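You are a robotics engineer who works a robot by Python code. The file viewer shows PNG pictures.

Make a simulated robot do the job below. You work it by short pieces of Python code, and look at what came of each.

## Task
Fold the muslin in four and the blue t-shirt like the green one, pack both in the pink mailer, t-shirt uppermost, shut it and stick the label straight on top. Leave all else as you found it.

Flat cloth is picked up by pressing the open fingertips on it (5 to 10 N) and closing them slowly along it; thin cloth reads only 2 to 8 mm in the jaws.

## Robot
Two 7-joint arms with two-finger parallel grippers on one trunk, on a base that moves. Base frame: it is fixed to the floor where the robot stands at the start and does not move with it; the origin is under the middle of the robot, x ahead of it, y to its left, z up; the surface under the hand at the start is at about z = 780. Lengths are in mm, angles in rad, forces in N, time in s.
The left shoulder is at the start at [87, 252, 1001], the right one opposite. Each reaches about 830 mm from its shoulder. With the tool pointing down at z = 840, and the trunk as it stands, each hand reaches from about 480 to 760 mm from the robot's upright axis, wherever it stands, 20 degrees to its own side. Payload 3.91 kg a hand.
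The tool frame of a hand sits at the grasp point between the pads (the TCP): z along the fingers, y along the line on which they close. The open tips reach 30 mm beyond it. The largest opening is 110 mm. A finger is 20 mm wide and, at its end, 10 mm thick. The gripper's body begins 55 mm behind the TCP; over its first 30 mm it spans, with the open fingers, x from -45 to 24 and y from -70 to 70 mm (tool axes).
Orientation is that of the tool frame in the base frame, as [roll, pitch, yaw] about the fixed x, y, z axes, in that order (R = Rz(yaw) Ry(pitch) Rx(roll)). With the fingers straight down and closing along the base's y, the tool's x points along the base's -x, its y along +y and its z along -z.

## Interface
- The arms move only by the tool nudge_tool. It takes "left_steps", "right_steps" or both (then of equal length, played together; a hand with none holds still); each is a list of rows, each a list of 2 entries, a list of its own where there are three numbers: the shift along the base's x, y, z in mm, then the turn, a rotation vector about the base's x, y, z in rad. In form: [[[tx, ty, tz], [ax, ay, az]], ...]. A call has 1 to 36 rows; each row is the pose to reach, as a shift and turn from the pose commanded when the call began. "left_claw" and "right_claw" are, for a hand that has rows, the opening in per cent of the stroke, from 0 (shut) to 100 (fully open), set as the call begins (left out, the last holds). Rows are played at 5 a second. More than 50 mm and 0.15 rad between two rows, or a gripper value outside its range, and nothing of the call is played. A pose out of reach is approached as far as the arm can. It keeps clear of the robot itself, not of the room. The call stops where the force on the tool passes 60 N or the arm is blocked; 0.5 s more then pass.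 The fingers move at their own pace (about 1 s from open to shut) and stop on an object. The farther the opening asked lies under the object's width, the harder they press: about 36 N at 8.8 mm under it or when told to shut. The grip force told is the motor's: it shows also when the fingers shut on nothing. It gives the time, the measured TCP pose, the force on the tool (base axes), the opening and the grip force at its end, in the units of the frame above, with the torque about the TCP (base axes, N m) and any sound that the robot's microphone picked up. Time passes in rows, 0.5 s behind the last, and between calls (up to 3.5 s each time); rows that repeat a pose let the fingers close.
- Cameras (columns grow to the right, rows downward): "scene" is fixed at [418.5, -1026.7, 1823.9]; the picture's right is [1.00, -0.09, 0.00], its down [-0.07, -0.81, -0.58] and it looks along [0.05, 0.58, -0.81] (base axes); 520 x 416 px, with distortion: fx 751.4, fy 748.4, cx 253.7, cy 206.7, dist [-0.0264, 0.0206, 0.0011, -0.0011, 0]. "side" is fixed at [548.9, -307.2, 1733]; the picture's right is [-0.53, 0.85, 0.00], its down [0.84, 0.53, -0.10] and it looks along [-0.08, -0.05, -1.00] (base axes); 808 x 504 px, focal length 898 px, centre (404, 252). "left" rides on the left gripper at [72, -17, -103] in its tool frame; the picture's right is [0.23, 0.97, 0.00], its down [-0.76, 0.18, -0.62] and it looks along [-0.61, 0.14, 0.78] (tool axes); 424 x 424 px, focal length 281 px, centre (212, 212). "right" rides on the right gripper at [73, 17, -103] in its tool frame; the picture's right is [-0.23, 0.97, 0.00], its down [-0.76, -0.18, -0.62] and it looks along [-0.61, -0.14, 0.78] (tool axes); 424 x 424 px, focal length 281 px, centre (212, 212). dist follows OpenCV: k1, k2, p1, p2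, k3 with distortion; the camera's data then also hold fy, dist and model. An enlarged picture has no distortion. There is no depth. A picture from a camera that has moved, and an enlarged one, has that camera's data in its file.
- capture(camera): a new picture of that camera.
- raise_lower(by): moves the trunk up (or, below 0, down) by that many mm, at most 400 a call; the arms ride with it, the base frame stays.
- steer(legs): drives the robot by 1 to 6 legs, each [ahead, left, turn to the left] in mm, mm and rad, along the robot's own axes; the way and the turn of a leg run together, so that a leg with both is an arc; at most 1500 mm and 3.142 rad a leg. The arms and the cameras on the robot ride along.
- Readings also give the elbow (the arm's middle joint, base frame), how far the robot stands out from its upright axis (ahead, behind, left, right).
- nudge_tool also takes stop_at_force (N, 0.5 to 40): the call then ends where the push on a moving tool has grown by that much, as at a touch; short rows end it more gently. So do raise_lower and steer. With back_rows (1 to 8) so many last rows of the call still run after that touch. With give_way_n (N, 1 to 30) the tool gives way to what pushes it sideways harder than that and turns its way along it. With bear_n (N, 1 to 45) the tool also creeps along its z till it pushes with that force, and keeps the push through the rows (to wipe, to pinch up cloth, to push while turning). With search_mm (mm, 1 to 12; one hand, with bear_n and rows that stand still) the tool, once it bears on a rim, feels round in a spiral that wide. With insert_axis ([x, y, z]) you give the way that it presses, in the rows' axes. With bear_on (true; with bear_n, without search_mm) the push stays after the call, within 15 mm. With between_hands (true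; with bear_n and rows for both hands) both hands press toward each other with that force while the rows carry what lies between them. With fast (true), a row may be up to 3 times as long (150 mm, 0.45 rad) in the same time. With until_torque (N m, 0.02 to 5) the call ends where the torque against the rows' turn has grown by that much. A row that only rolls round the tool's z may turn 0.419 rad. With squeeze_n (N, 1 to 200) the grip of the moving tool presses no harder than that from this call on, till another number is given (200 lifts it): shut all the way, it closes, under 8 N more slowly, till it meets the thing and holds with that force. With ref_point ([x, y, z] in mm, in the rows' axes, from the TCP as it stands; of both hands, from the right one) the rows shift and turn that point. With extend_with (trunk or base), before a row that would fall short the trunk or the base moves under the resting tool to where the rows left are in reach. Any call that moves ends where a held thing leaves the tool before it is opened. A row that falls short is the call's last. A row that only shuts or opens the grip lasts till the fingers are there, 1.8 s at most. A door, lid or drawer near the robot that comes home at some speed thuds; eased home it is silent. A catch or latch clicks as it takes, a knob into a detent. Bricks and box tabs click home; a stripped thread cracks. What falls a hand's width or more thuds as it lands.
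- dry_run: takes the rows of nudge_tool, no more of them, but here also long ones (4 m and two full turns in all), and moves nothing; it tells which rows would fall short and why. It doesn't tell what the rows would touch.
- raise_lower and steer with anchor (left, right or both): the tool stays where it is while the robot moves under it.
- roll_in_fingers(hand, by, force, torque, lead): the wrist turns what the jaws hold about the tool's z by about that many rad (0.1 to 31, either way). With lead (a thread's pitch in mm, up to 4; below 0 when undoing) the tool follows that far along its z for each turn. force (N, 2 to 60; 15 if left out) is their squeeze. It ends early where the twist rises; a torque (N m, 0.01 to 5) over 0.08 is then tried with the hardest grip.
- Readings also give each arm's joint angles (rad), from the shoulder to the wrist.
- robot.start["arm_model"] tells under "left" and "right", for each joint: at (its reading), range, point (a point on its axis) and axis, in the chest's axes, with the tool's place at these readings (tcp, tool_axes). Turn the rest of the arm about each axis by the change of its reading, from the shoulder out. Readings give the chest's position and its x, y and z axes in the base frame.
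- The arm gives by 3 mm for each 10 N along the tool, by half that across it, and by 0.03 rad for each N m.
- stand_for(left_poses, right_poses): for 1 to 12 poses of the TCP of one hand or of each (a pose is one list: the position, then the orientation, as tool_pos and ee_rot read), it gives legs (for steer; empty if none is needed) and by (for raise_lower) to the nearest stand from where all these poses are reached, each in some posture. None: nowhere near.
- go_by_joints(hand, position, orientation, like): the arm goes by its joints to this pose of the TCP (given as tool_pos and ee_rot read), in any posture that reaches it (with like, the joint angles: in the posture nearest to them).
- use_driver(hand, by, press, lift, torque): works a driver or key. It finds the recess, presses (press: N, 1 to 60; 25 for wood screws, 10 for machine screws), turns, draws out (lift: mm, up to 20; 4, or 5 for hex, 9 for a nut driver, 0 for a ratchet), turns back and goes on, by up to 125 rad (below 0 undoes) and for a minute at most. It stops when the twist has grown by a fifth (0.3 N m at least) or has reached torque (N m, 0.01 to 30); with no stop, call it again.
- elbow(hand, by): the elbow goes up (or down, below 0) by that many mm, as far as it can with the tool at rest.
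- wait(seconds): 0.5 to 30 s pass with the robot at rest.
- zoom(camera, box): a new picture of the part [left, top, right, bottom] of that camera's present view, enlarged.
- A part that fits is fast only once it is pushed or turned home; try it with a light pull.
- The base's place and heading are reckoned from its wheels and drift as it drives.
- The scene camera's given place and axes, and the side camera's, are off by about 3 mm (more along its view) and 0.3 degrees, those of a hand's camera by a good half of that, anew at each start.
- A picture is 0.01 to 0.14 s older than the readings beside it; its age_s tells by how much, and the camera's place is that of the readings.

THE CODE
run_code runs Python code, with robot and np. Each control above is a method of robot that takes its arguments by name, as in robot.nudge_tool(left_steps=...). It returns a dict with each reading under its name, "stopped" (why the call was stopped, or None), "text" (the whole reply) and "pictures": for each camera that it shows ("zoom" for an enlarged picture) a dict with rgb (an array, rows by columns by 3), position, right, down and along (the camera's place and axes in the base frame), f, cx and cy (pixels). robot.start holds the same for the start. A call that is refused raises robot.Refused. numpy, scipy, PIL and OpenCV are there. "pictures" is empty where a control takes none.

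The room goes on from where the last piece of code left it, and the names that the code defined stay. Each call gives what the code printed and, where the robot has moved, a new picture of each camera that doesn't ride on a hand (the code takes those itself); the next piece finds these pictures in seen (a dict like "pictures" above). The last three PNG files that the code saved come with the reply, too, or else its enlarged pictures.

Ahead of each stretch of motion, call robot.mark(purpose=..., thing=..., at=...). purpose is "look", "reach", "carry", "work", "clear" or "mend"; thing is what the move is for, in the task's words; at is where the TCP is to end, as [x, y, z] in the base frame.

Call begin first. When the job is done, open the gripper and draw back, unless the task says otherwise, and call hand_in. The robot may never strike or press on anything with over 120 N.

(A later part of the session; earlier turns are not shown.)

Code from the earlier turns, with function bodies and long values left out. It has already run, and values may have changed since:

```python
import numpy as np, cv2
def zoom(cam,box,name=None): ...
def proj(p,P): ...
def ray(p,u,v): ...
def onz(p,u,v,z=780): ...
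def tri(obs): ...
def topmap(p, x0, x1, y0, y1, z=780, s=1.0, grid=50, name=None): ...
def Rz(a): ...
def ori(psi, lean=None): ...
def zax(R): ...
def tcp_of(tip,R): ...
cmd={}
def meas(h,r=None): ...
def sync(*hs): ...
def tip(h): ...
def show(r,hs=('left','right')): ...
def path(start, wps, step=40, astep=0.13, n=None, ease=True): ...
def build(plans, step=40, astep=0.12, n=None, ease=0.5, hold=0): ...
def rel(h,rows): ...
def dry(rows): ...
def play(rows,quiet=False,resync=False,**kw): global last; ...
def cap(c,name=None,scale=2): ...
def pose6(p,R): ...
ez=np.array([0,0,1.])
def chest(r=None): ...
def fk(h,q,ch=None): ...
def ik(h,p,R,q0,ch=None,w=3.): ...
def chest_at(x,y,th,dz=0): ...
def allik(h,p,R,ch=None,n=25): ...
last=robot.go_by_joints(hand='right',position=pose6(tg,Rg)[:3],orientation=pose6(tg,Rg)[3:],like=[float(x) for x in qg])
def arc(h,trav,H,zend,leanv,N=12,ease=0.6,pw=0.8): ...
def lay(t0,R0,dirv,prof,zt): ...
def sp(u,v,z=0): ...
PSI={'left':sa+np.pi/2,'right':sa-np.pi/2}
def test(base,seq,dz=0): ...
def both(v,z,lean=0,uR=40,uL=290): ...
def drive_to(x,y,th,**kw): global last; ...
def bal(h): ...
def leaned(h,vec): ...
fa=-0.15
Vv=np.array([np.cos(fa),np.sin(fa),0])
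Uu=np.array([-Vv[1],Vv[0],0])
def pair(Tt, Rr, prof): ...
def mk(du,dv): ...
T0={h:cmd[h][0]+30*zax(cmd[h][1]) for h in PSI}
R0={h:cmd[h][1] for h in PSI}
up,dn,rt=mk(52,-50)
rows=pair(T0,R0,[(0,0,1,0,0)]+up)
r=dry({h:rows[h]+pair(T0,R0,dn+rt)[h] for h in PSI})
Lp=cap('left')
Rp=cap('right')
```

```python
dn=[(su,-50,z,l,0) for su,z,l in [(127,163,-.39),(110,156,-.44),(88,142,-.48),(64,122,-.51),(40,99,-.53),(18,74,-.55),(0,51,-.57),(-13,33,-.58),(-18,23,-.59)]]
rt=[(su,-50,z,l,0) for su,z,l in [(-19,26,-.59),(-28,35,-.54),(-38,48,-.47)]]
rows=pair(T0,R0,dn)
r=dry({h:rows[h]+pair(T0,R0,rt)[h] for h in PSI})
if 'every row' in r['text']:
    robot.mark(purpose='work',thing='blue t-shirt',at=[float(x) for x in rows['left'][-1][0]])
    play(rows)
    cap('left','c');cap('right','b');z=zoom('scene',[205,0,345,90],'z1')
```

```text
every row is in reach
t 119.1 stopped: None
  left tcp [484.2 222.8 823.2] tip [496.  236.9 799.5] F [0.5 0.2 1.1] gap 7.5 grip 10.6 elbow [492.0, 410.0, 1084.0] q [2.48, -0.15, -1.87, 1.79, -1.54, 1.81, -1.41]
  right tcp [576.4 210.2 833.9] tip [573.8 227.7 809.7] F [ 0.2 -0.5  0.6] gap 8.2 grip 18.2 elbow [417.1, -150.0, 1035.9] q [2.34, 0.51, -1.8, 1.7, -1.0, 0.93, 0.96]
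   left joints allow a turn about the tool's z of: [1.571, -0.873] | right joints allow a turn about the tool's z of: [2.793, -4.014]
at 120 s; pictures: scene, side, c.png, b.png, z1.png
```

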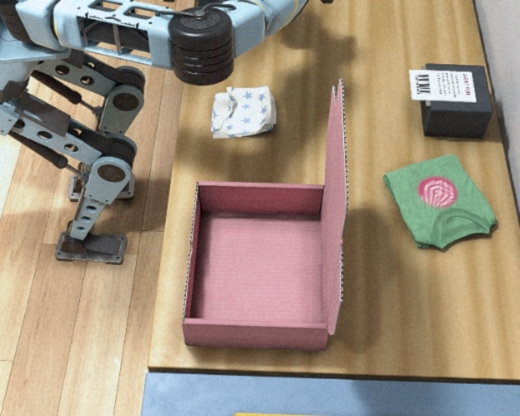

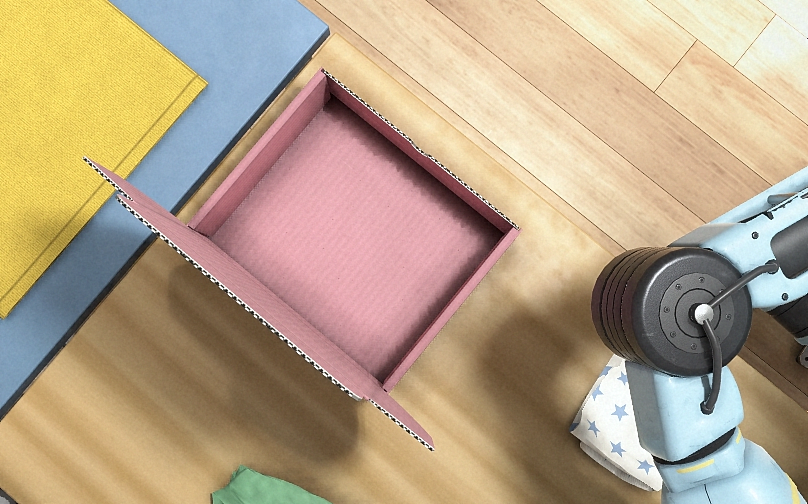

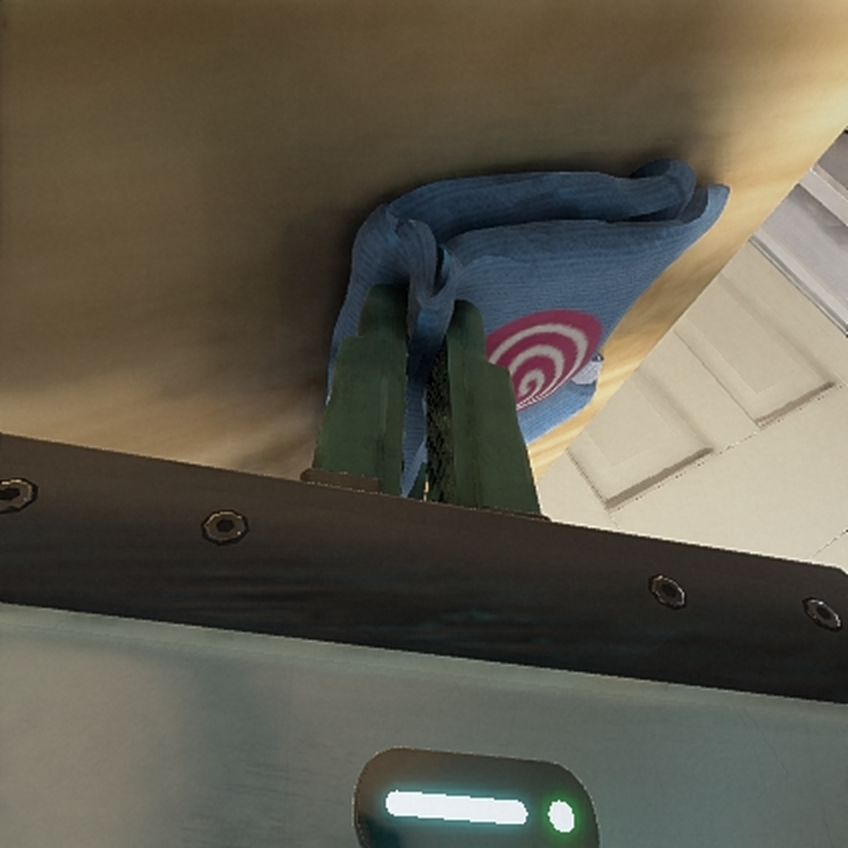

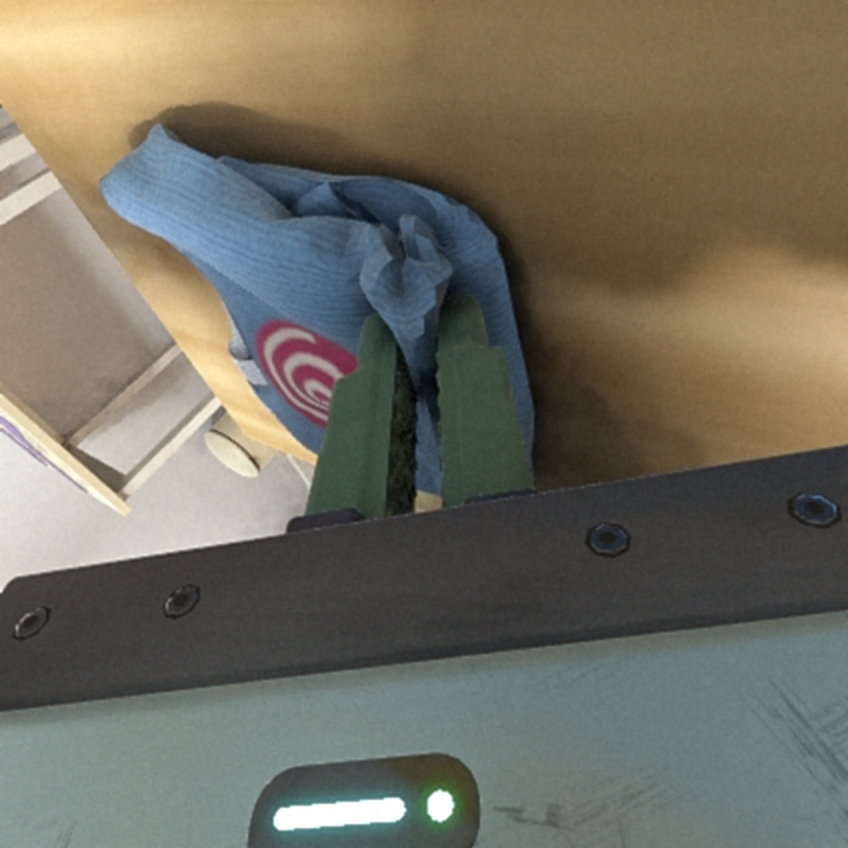

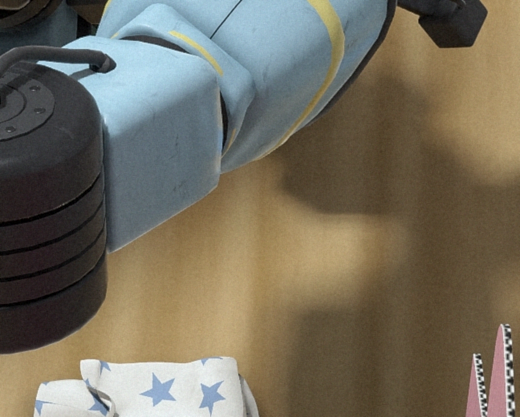

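```python
rt=[(su,-50,z,l,0) for su,z,l in [(-19,26,-.59),(-28,35,-.54),(-38,49,-.47),(-42,68,-.37)]]
rows=pair(T0,R0,rt)
robot.mark(purpose='clear',thing='blue t-shirt',at=[float(x) for x in rows['left'][-1][0]])
play(rows,left_claw=24,right_claw=24,squeeze_n=30,quiet=True)
RLs=ori(fa,-Vv*0.05)
wl=[(np.array([490,205,905.]),ori(fa,-Vv*0.25-Uu*0.15)),(np.array([505,235,935.]),ori(fa,-Vv*0.12)),(np.array([528,262,940.]),RLs)]
wr=[(np.array([600,150,915.]),ori(fa-np.pi+0.3,Vv*0.1-Uu*0.2)),(np.array([560,40,925.]),ori(-1.7)),(np.array([490,-22,890.]),ori(-0.06))]
rows=build({'left':wl,'right':wr},astep=0.145,ease=0.1);print(len(rows['left']))
r=dry(rows)
for a,b in list(zip(rows['left'],rows['right']))[::3]: print(a[0],b[0])
cap('left','c');cap('right','b');
```

```text
25
right hand would fall short: row 25 (row 25: joint 1, 7 at its end (1 is at the shoulder); short by 3.0 mm and 1.082 rad; another posture of the arm reaches the last pose; with extend_with the robot looks for a place from which the rows are in reach)
[484.7 203.9 888. ] [586.2 177.3 898.8]
[492.3 206.4 910.6] [599.1 134.8 917.3]
[497.  214.5 922.8] [590.1  97.1 921.8]
[501.1 226.2 931.3] [574.2  62.9 924.3]
[505.9 236.3 935.4] [557.5  36.3 924.9]
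[511.5 244.3 937.4] [541.2  14.8 921.2]
[517.1 251.2 938.9] [524.3  -2.7 913.2]
[522.6 257.1 939.7] [507.2 -15.  902.5]
[528. 262. 940.] [490. -22. 890.]
at 121 s; pictures: scene, side, c.png, b.png
```

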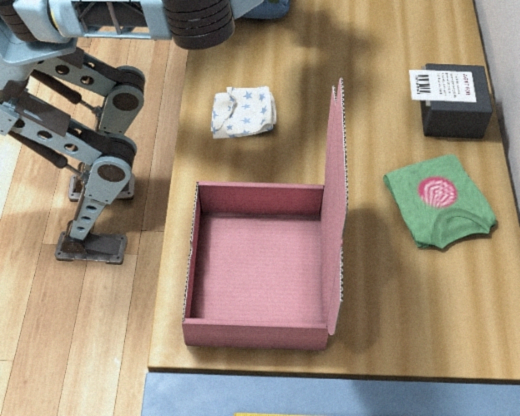

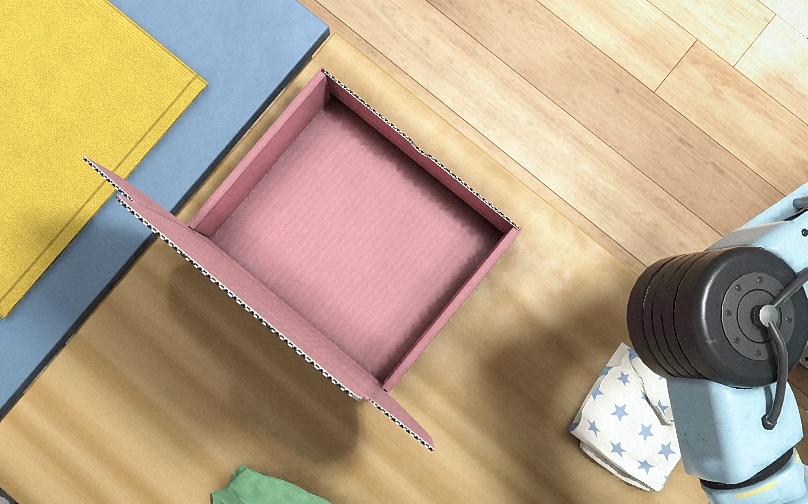

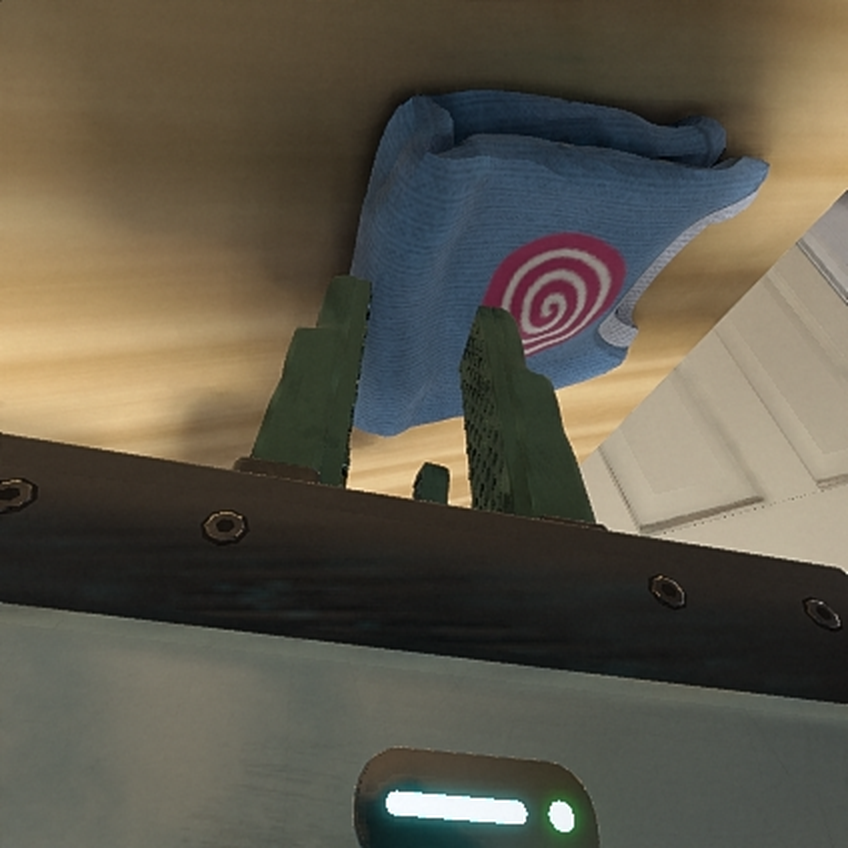

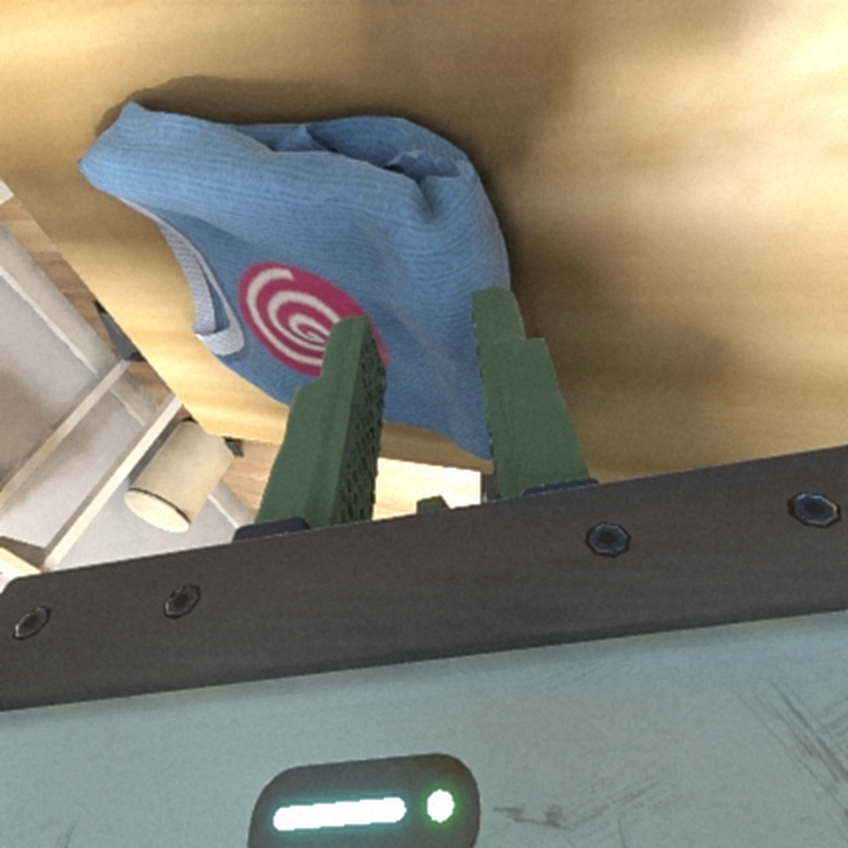

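```python
def rel(h,rows):
    p0,R0=cmd[h];out=[];prev=np.zeros(3)
    for p,R in rows:
        v=(R*R0.inv()).as_rotvec();n=np.linalg.norm(v)
        if n>1e-6:
            v2=v*(1-2*np.pi/n)
            if np.linalg.norm(v2-prev)<np.linalg.norm(v-prev): v=v2
        prev=v;out.append([[float(x) for x in (p-p0)],[float(x) for x in v]])
    return out
wr[-1]=(np.array([490,-22,890.]),ori(-0.16))
rows=build({'left':wl,'right':wr},astep=0.145,ease=0.1)
r=dry(rows)
if 'every row' in r['text']:
    robot.mark(purpose='reach',thing='muslin',at=[490,-22,815])
    play(rows,left_claw=72,right_claw=52)
    Lp=cap('left','a');Rp=cap('right')
    topmap(Lp,430,650,170,430,z=805,s=3,grid=20,name='c');topmap(Rp,400,580,-160,50,z=797,s=3,grid=20,name='b');
```

```text
every row is in reach
t 126.6 stopped: None
  left tcp [528.4 262.6 935.7] tip [529.9 262.4 905.7] F [ 0.2 -0.1  0.2] gap 79.4 grip 0.0 elbow [503.0, 570.8, 1101.1] q [2.5, 0.35, -1.55, 1.83, -1.3, 1.61, -1.68]
  right tcp [490.4 -23.5 885.8] tip [490.5 -23.4 855.8] F [-0.1  0.   0.3] gap 57.3 grip 0.1 elbow [297.0, -264.0, 1057.9] q [2.49, 1.0, -1.69, 2.11, -1.36, 1.6, -2.0]
   left joints allow a turn about the tool's z of: [1.222, -4.887] | right joints allow a turn about the tool's z of: [5.061, -1.047]
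at 127 s; pictures: scene, side, a.png, c.png, b.png
```

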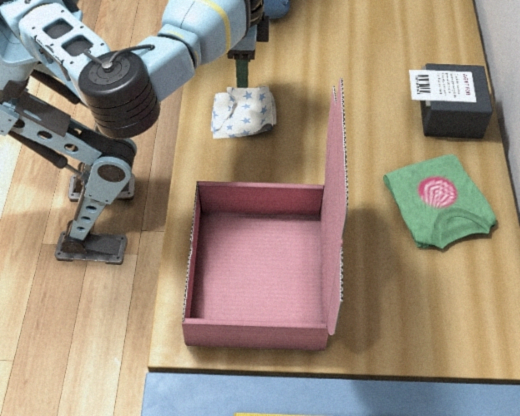

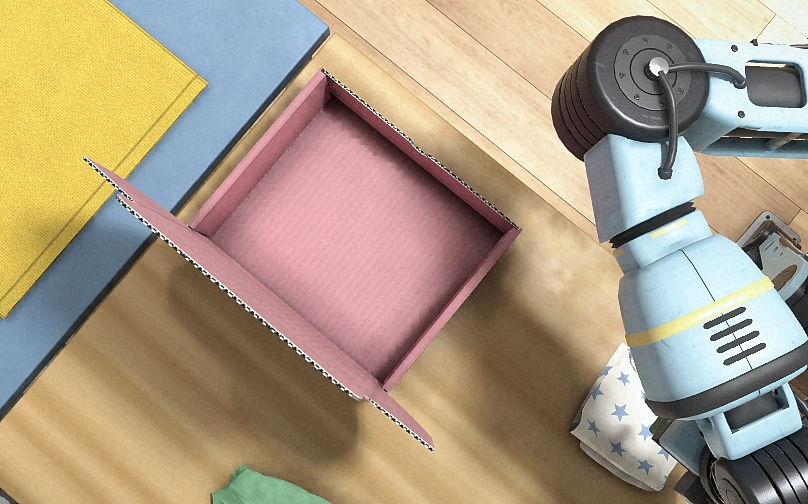

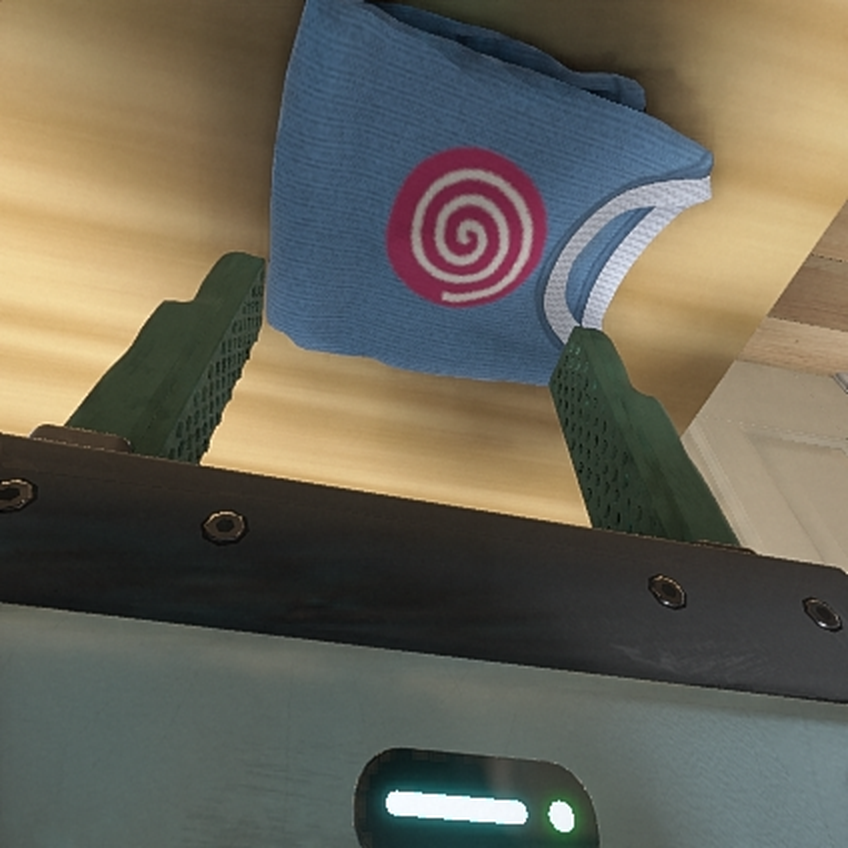

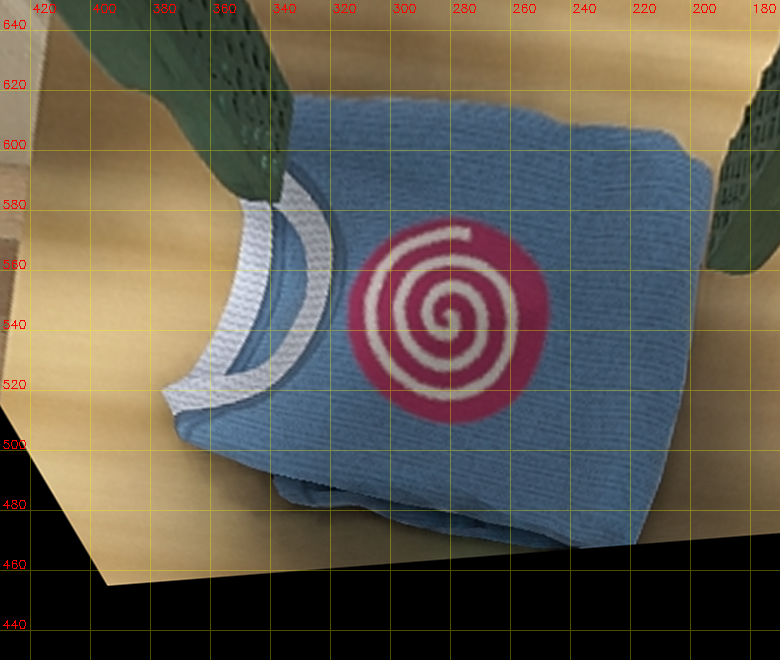

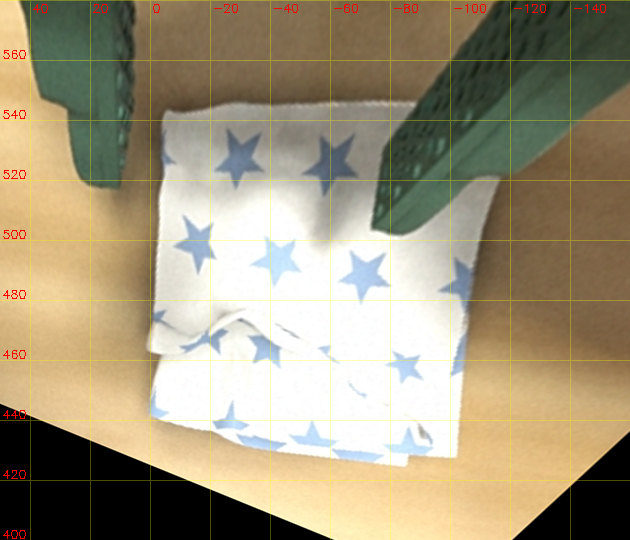

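```python
z=zoom('left',[150,0,370,110],'z1')
RG={'left':ori(-0.19,np.array([-0.19*0.08,-0.08,0])),'right':ori(-0.05,np.array([0,0.03,0]))}
TG={'left':np.array([539,220,782.]),'right':np.array([495,-16,787.])}
G={h:tcp_of(TG[h],RG[h]) for h in PSI}
robot.mark(purpose='reach',thing='muslin and blue t-shirt',at=[float(x) for x in G['right']])
rows=build({h:[(G[h]+45*ez,RG[h]),(G[h]+9*ez,RG[h])] for h in PSI},step=22)
play(rows,left_claw=52,right_claw=37)
cap('left','c');cap('right','b');
```

```text
t 128.2 stopped: None
  left tcp [538.5 218.  816.4] tip [538.8 220.6 786.5] F [0.4 0.3 1.2] gap 57.6 grip 0.1 elbow [519.1, 508.0, 1043.1] q [2.33, 0.16, -1.71, 1.67, -1.45, 1.52, -1.72]
  right tcp [495.1 -16.  821.9] tip [495.1 -16.8 791.9] F [-0.1  0.1  0.4] gap 40.2 grip 0.0 elbow [312.1, -258.0, 1038.1] q [2.39, 0.97, -1.77, 2.13, -1.51, 1.5, -2.05]
   left joints allow a turn about the tool's z of: [1.222, -5.061] | right joints allow a turn about the tool's z of: [5.061, -0.873]
at 129 s; pictures: scene, side, z1.png, c.png, b.png
```

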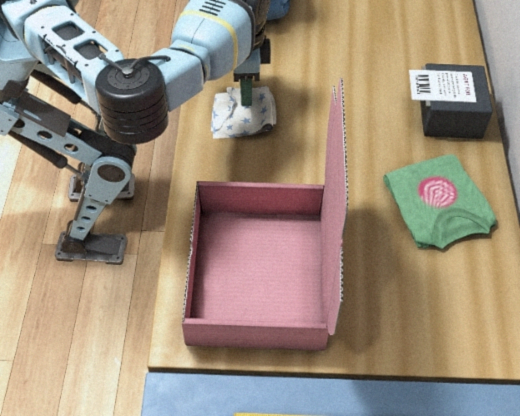

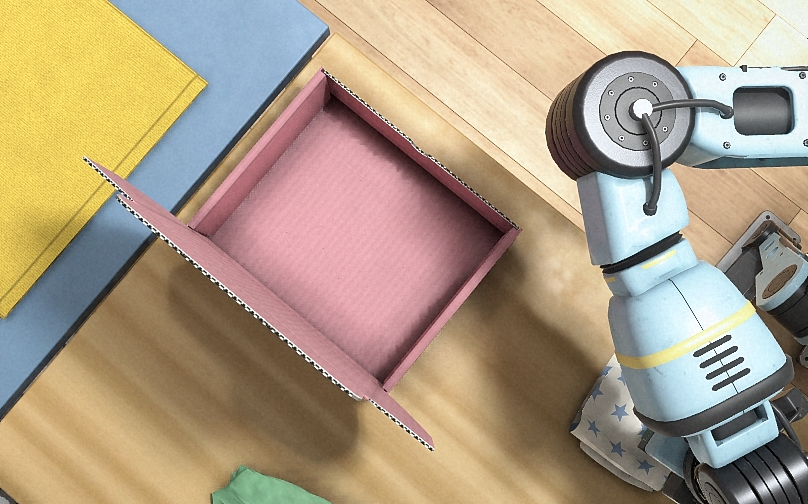

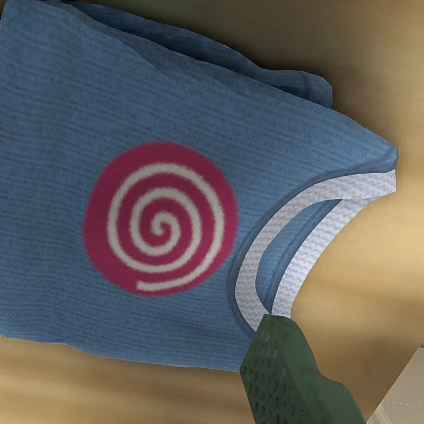

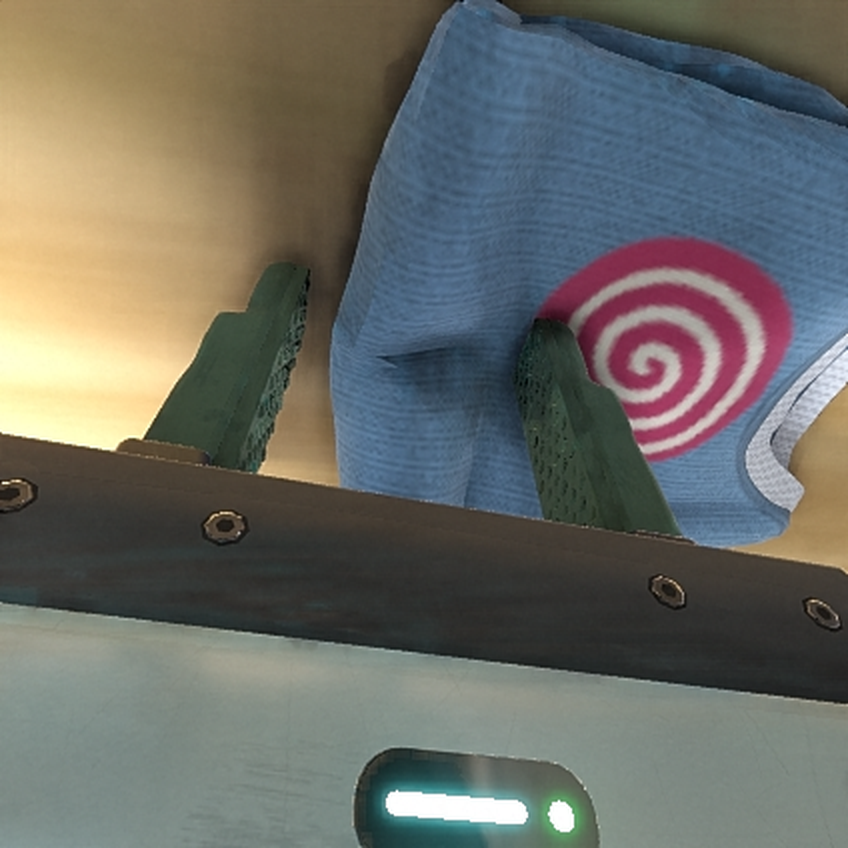

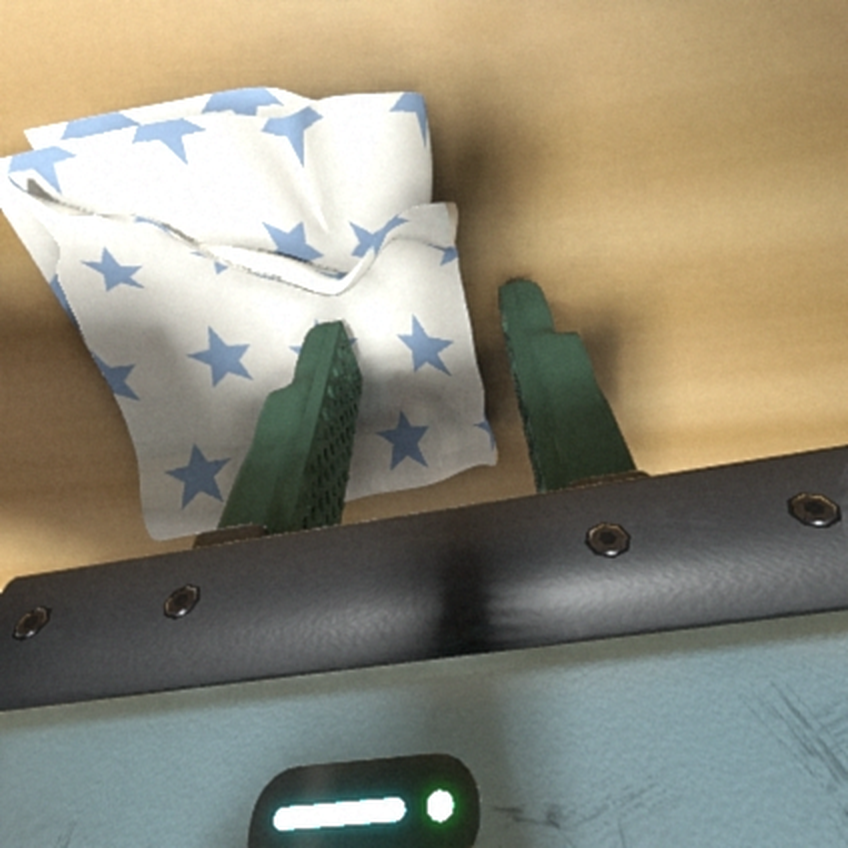

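```python
play({h:[cmd[h]]*5 for h in PSI},bear_n=6,resync=True)
robot.mark(purpose='work',thing='muslin and blue t-shirt',at=[float(x) for x in cmd['right'][0]])
play({h:[cmd[h]]*16 for h in PSI},bear_n=6,left_claw=0,right_claw=0,squeeze_n=7,resync=True)
cap('left','c');cap('right','b');z=zoom('scene',[200,70,290,150],'z1')
```

```text
t 129.8 stopped: None
  left tcp [538.3 218.3 812.9] tip [538.6 220.9 783. ] F [0.5 0.1 3.5] gap 57.6 grip 0.4 elbow [519.9, 507.0, 1041.0] q [2.32, 0.16, -1.72, 1.68, -1.46, 1.52, -1.72]
  right tcp [494.9 -16.3 814.1] tip [495.  -17.1 784.1] F [-0.3 -0.5  6.7] gap 40.2 grip 0.1 elbow [313.1, -259.0, 1034.1] q [2.37, 0.97, -1.78, 2.13, -1.53, 1.49, -2.05]
   left joints allow a turn about the tool's z of: [1.222, -5.061] | right joints allow a turn about the tool's z of: [5.061, -0.873]
t 137.1 stopped: None
  left tcp [538.2 218.7 812.9] tip [538.5 221.2 783. ] F [0.8 0.7 5.7] gap 7.7 grip 5.4 elbow [520.0, 509.2, 1040.2] q [2.32, 0.16, -1.72, 1.68, -1.46, 1.52, -1.71]
  right tcp [494.9 -15.9 814.5] tip [495.1 -16.8 784.5] F [-0.2 -0.6  4.3] gap 2.6 grip 6.1 elbow [313.1, -257.9, 1032.9] q [2.37, 0.96, -1.77, 2.13, -1.54, 1.5, -2.05]
   left joints allow a turn about the tool's z of: [1.222, -5.061] | right joints allow a turn about the tool's z of: [5.061, -0.873]
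at 138 s; pictures: scene, side, c.png, b.png, z1.png
```

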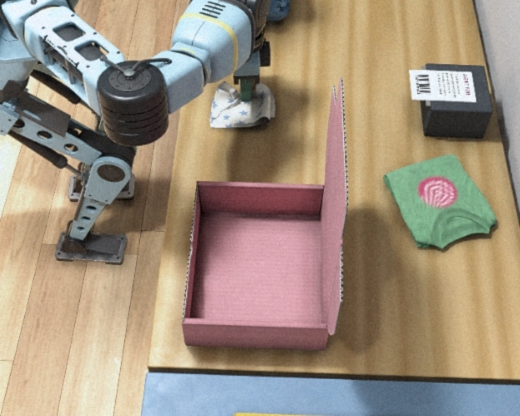

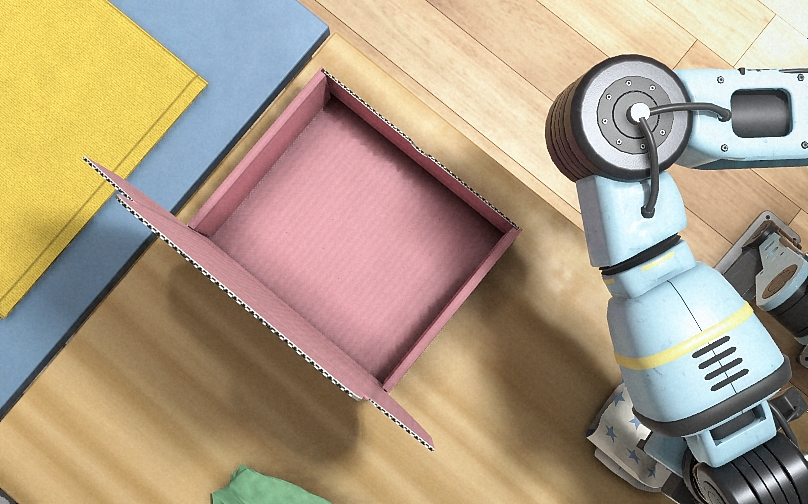

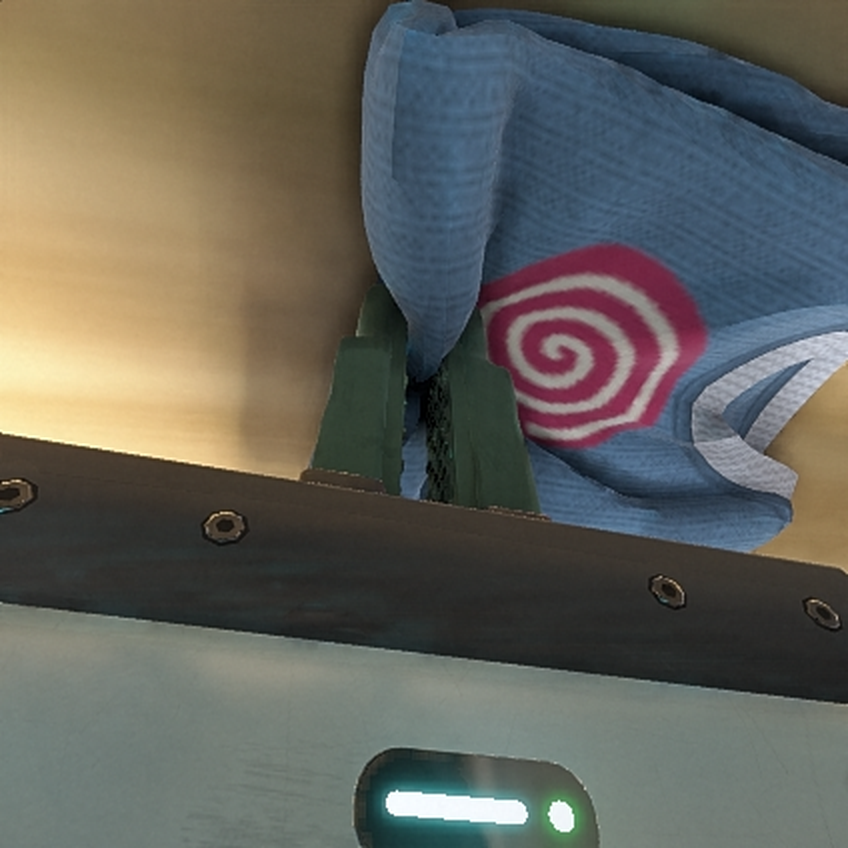

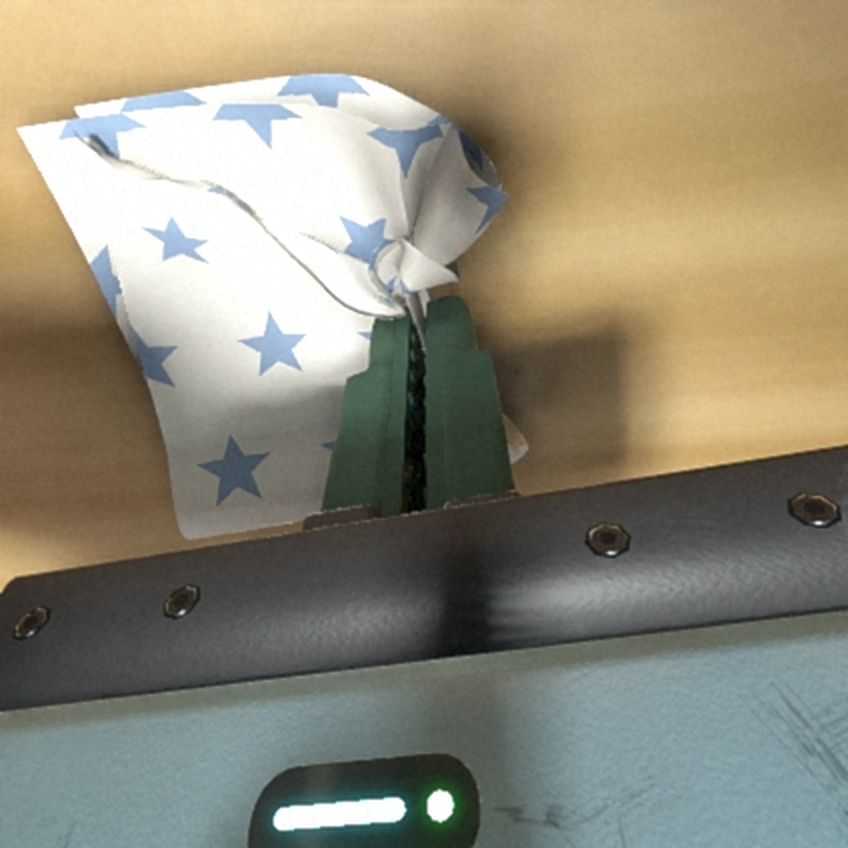

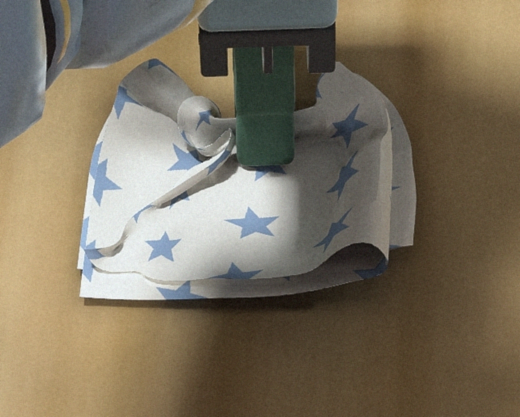

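```python
P0={h:cmd[h] for h in PSI}
dirs={'left':np.array([0.185,0.98,0]),'right':np.array([-.05,-1,0])}
robot.mark(purpose='carry',thing='muslin and blue t-shirt',at=[float(x) for x in P0['right'][0]+190*ez])
rows={h:[(P0[h][0]+a*ez+b*dirs[h],P0[h][1]) for a,b in ((2,0),(12,1),(30,4),(50,10))] for h in PSI}
play(rows,squeeze_n=12,left_claw=0,right_claw=0)
cap('left','c');cap('right','b');z=zoom('scene',[200,50,300,150],'z1')
```

```text
t 139.6 stopped: None
  left tcp [540.6 228.4 860.1] tip [540.9 230.9 830.2] F [0.2 0.2 0.2] gap 5.1 grip 12.3 elbow [516.0, 519.9, 1064.0] q [2.39, 0.2, -1.65, 1.69, -1.4, 1.59, -1.74]
  right tcp [494.9 -26.1 862.8] tip [494.8 -26.8 832.8] F [0.1 0.1 0.4] gap 2.4 grip 11.1 elbow [302.0, -263.4, 1048.0] q [2.44, 1.0, -1.7, 2.11, -1.43, 1.59, -2.1]
   left joints allow a turn about the tool's z of: [1.222, -5.061] | right joints allow a turn about the tool's z of: [5.061, -0.873]
at 141 s; pictures: scene, side, c.png, b.png, z1.png
```

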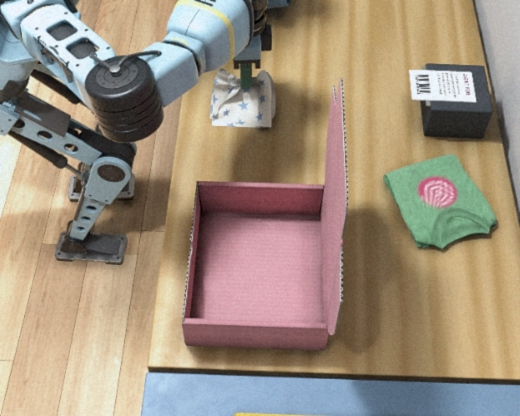

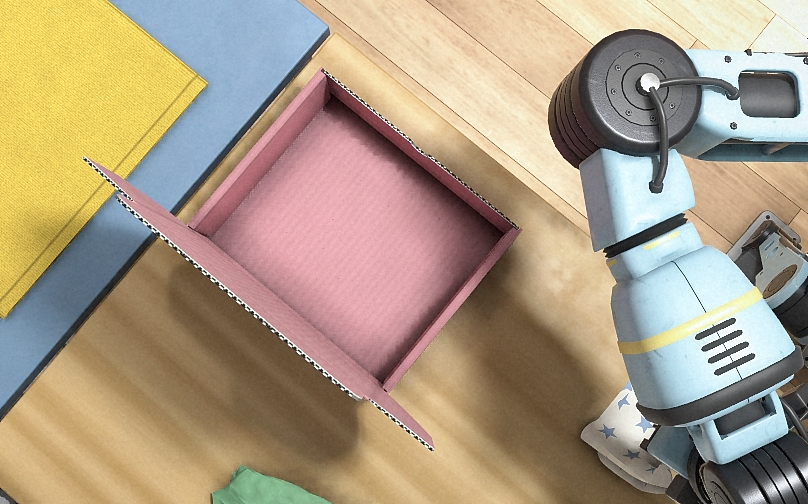

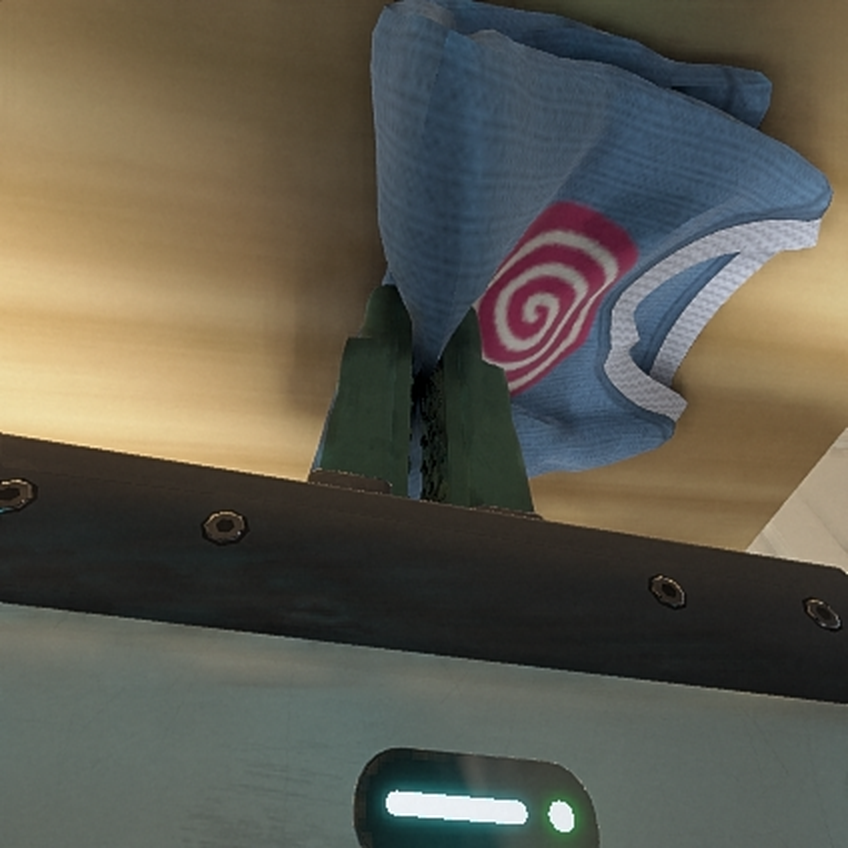

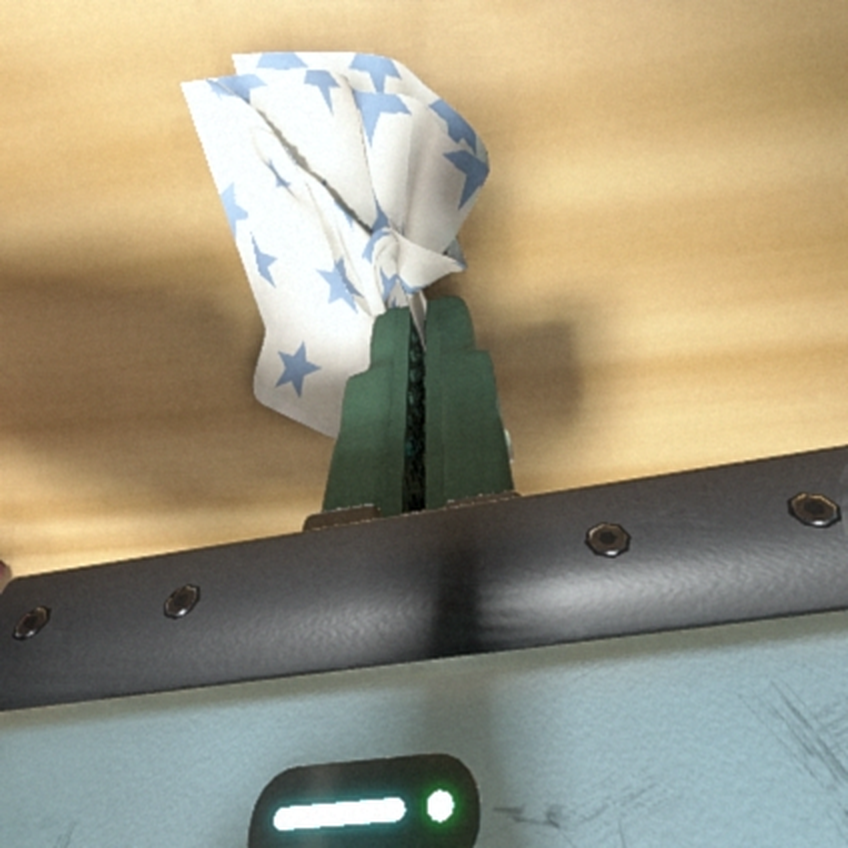

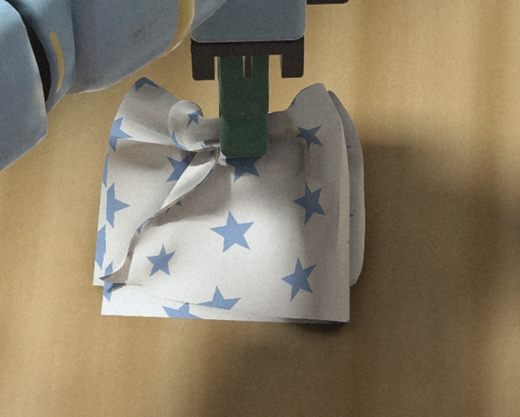

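```python
ba=-0.127
Dd=np.array([np.cos(ba),np.sin(ba),0]);Ww=np.array([-Dd[1],Dd[0],0]);BC=np.array([480.5,-409,0.])
def bp(d,w,z=0): return BC+d*Dd+w*Ww+z*ez
Rb=ori(-0.116)
wl=[(P0['left'][0]+130*ez+45*dirs['left'],ori(-0.16,-Ww*0.08)),(np.array([540,300,1055.]),ori(-0.116,-Ww*0.1-Dd*0.05))]
wr=[(P0['right'][0]+115*ez+20*dirs['right'],ori(-0.08)),(np.array([508,-30,1005.]),Rb)]
rows=build({'left':wl,'right':wr},step=28)
r=dry(rows)
if 'every row' in r['text']:
    robot.mark(purpose='carry',thing='muslin and blue t-shirt',at=[float(x) for x in bp(0,55,1005)])
    play(rows)
    cap('left','c');cap('right','b');z=zoom('scene',[180,0,320,130],'z1')
```

```text
every row is in reach
t 146.3 stopped: None
  left tcp [ 541.   300.2 1052.2] tip [ 542.7  302.9 1022.4] F [ 0.1  0.  -0.1] gap 5.1 grip 11.4 elbow [479.1, 576.0, 1157.1] q [2.69, 0.35, -1.46, 1.64, -1.14, 1.89, -1.8]
  right tcp [ 508.1  -30.3 1002.6] tip [507.8 -30.2 972.6] F [-0.1  0.1  0.3] gap 2.4 grip 11.3 elbow [306.9, -246.0, 1102.1] q [2.66, 0.92, -1.56, 1.88, -1.17, 1.83, -2.12]
   left joints allow a turn about the tool's z of: [1.222, -4.887] | right joints allow a turn about the tool's z of: [5.061, -0.873]
at 147 s; pictures: scene, side, c.png, b.png, z1.png
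```

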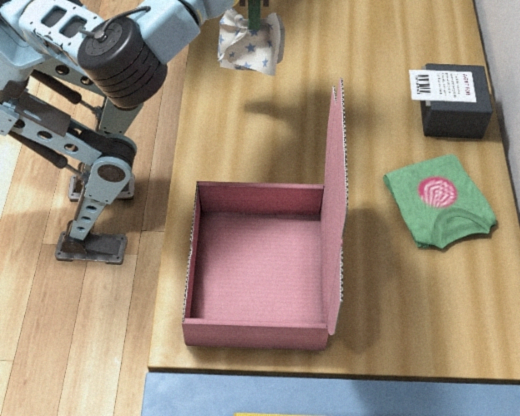

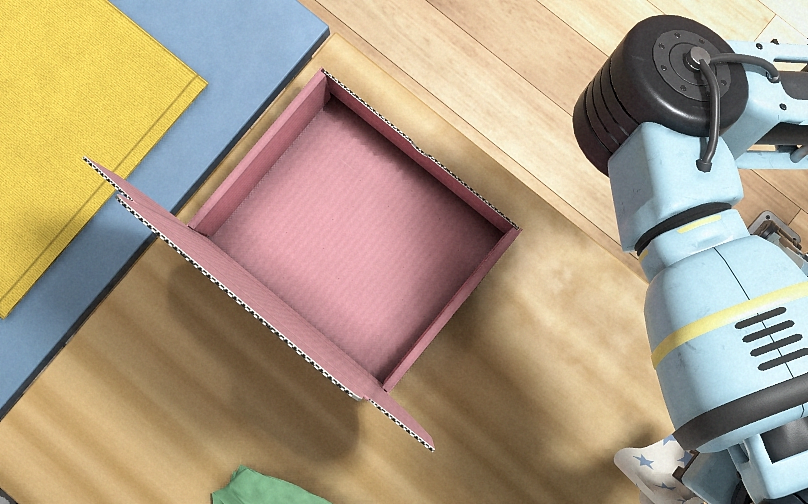

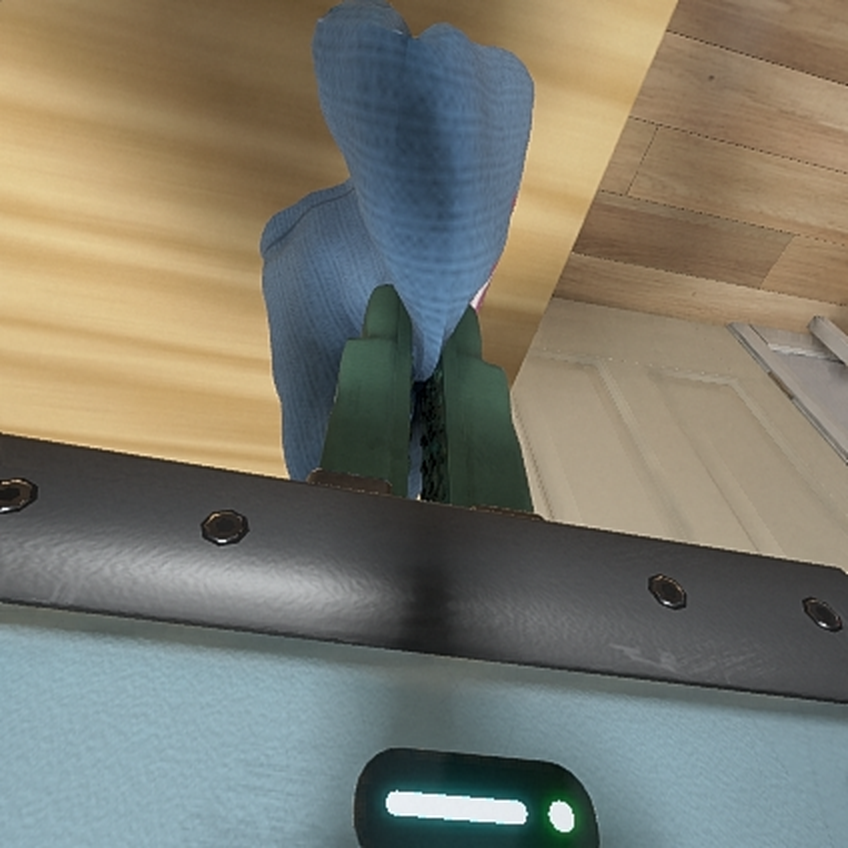

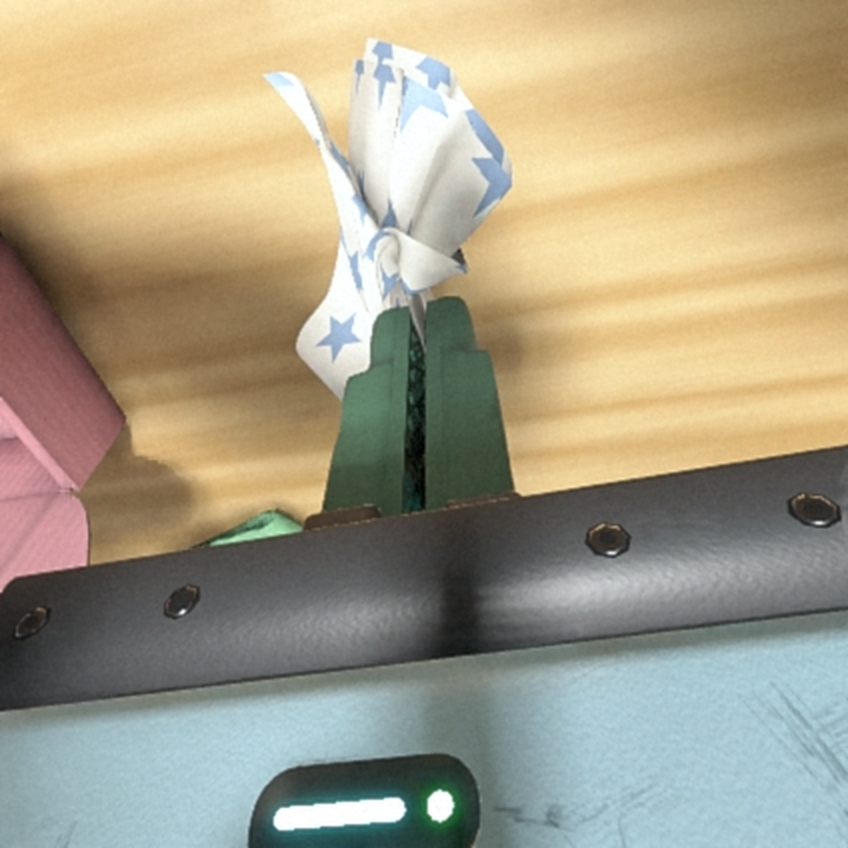

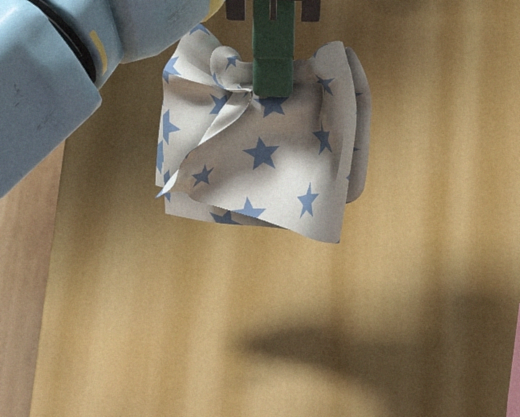

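```python
def local(p):
    x,y,t=last['robot x, y, heading'];return Rz(-t).apply(np.array(p)-[x,y,0])
def base_for(h,tgt,th):
    l=local(tip(h));b=np.array(tgt)-Rz(th).apply(l);return b[0],b[1],th
b=base_for('right',bp(2,-40),ba);print(b)
drive_to(*b)
cap('right','b');z=zoom('side',[180,60,540,420],'z1')
```

```text
(np.float64(46.00528052334158), np.float64(-134.60389127154963), -0.127)
t 154.5 stopped: None
  left tcp [ 517.7 -107.2 1052.1] tip [ 519.4 -104.5 1022.3] F [0.2 0.2 0.3] gap 5.1 grip 12.0 elbow [455.0, 168.1, 1157.1] q [2.69, 0.35, -1.46, 1.64, -1.14, 1.89, -1.79]
  right tcp [ 485.8 -438.  1002.6] tip [ 485.6 -437.9  972.6] F [0.1 0.2 0.3] gap 2.4 grip 11.9 elbow [285.0, -653.0, 1101.9] q [2.66, 0.92, -1.56, 1.88, -1.17, 1.83, -2.12]
[51.4, -125.6, -0.104]
at 155 s; pictures: scene, side, b.png, z1.png
```

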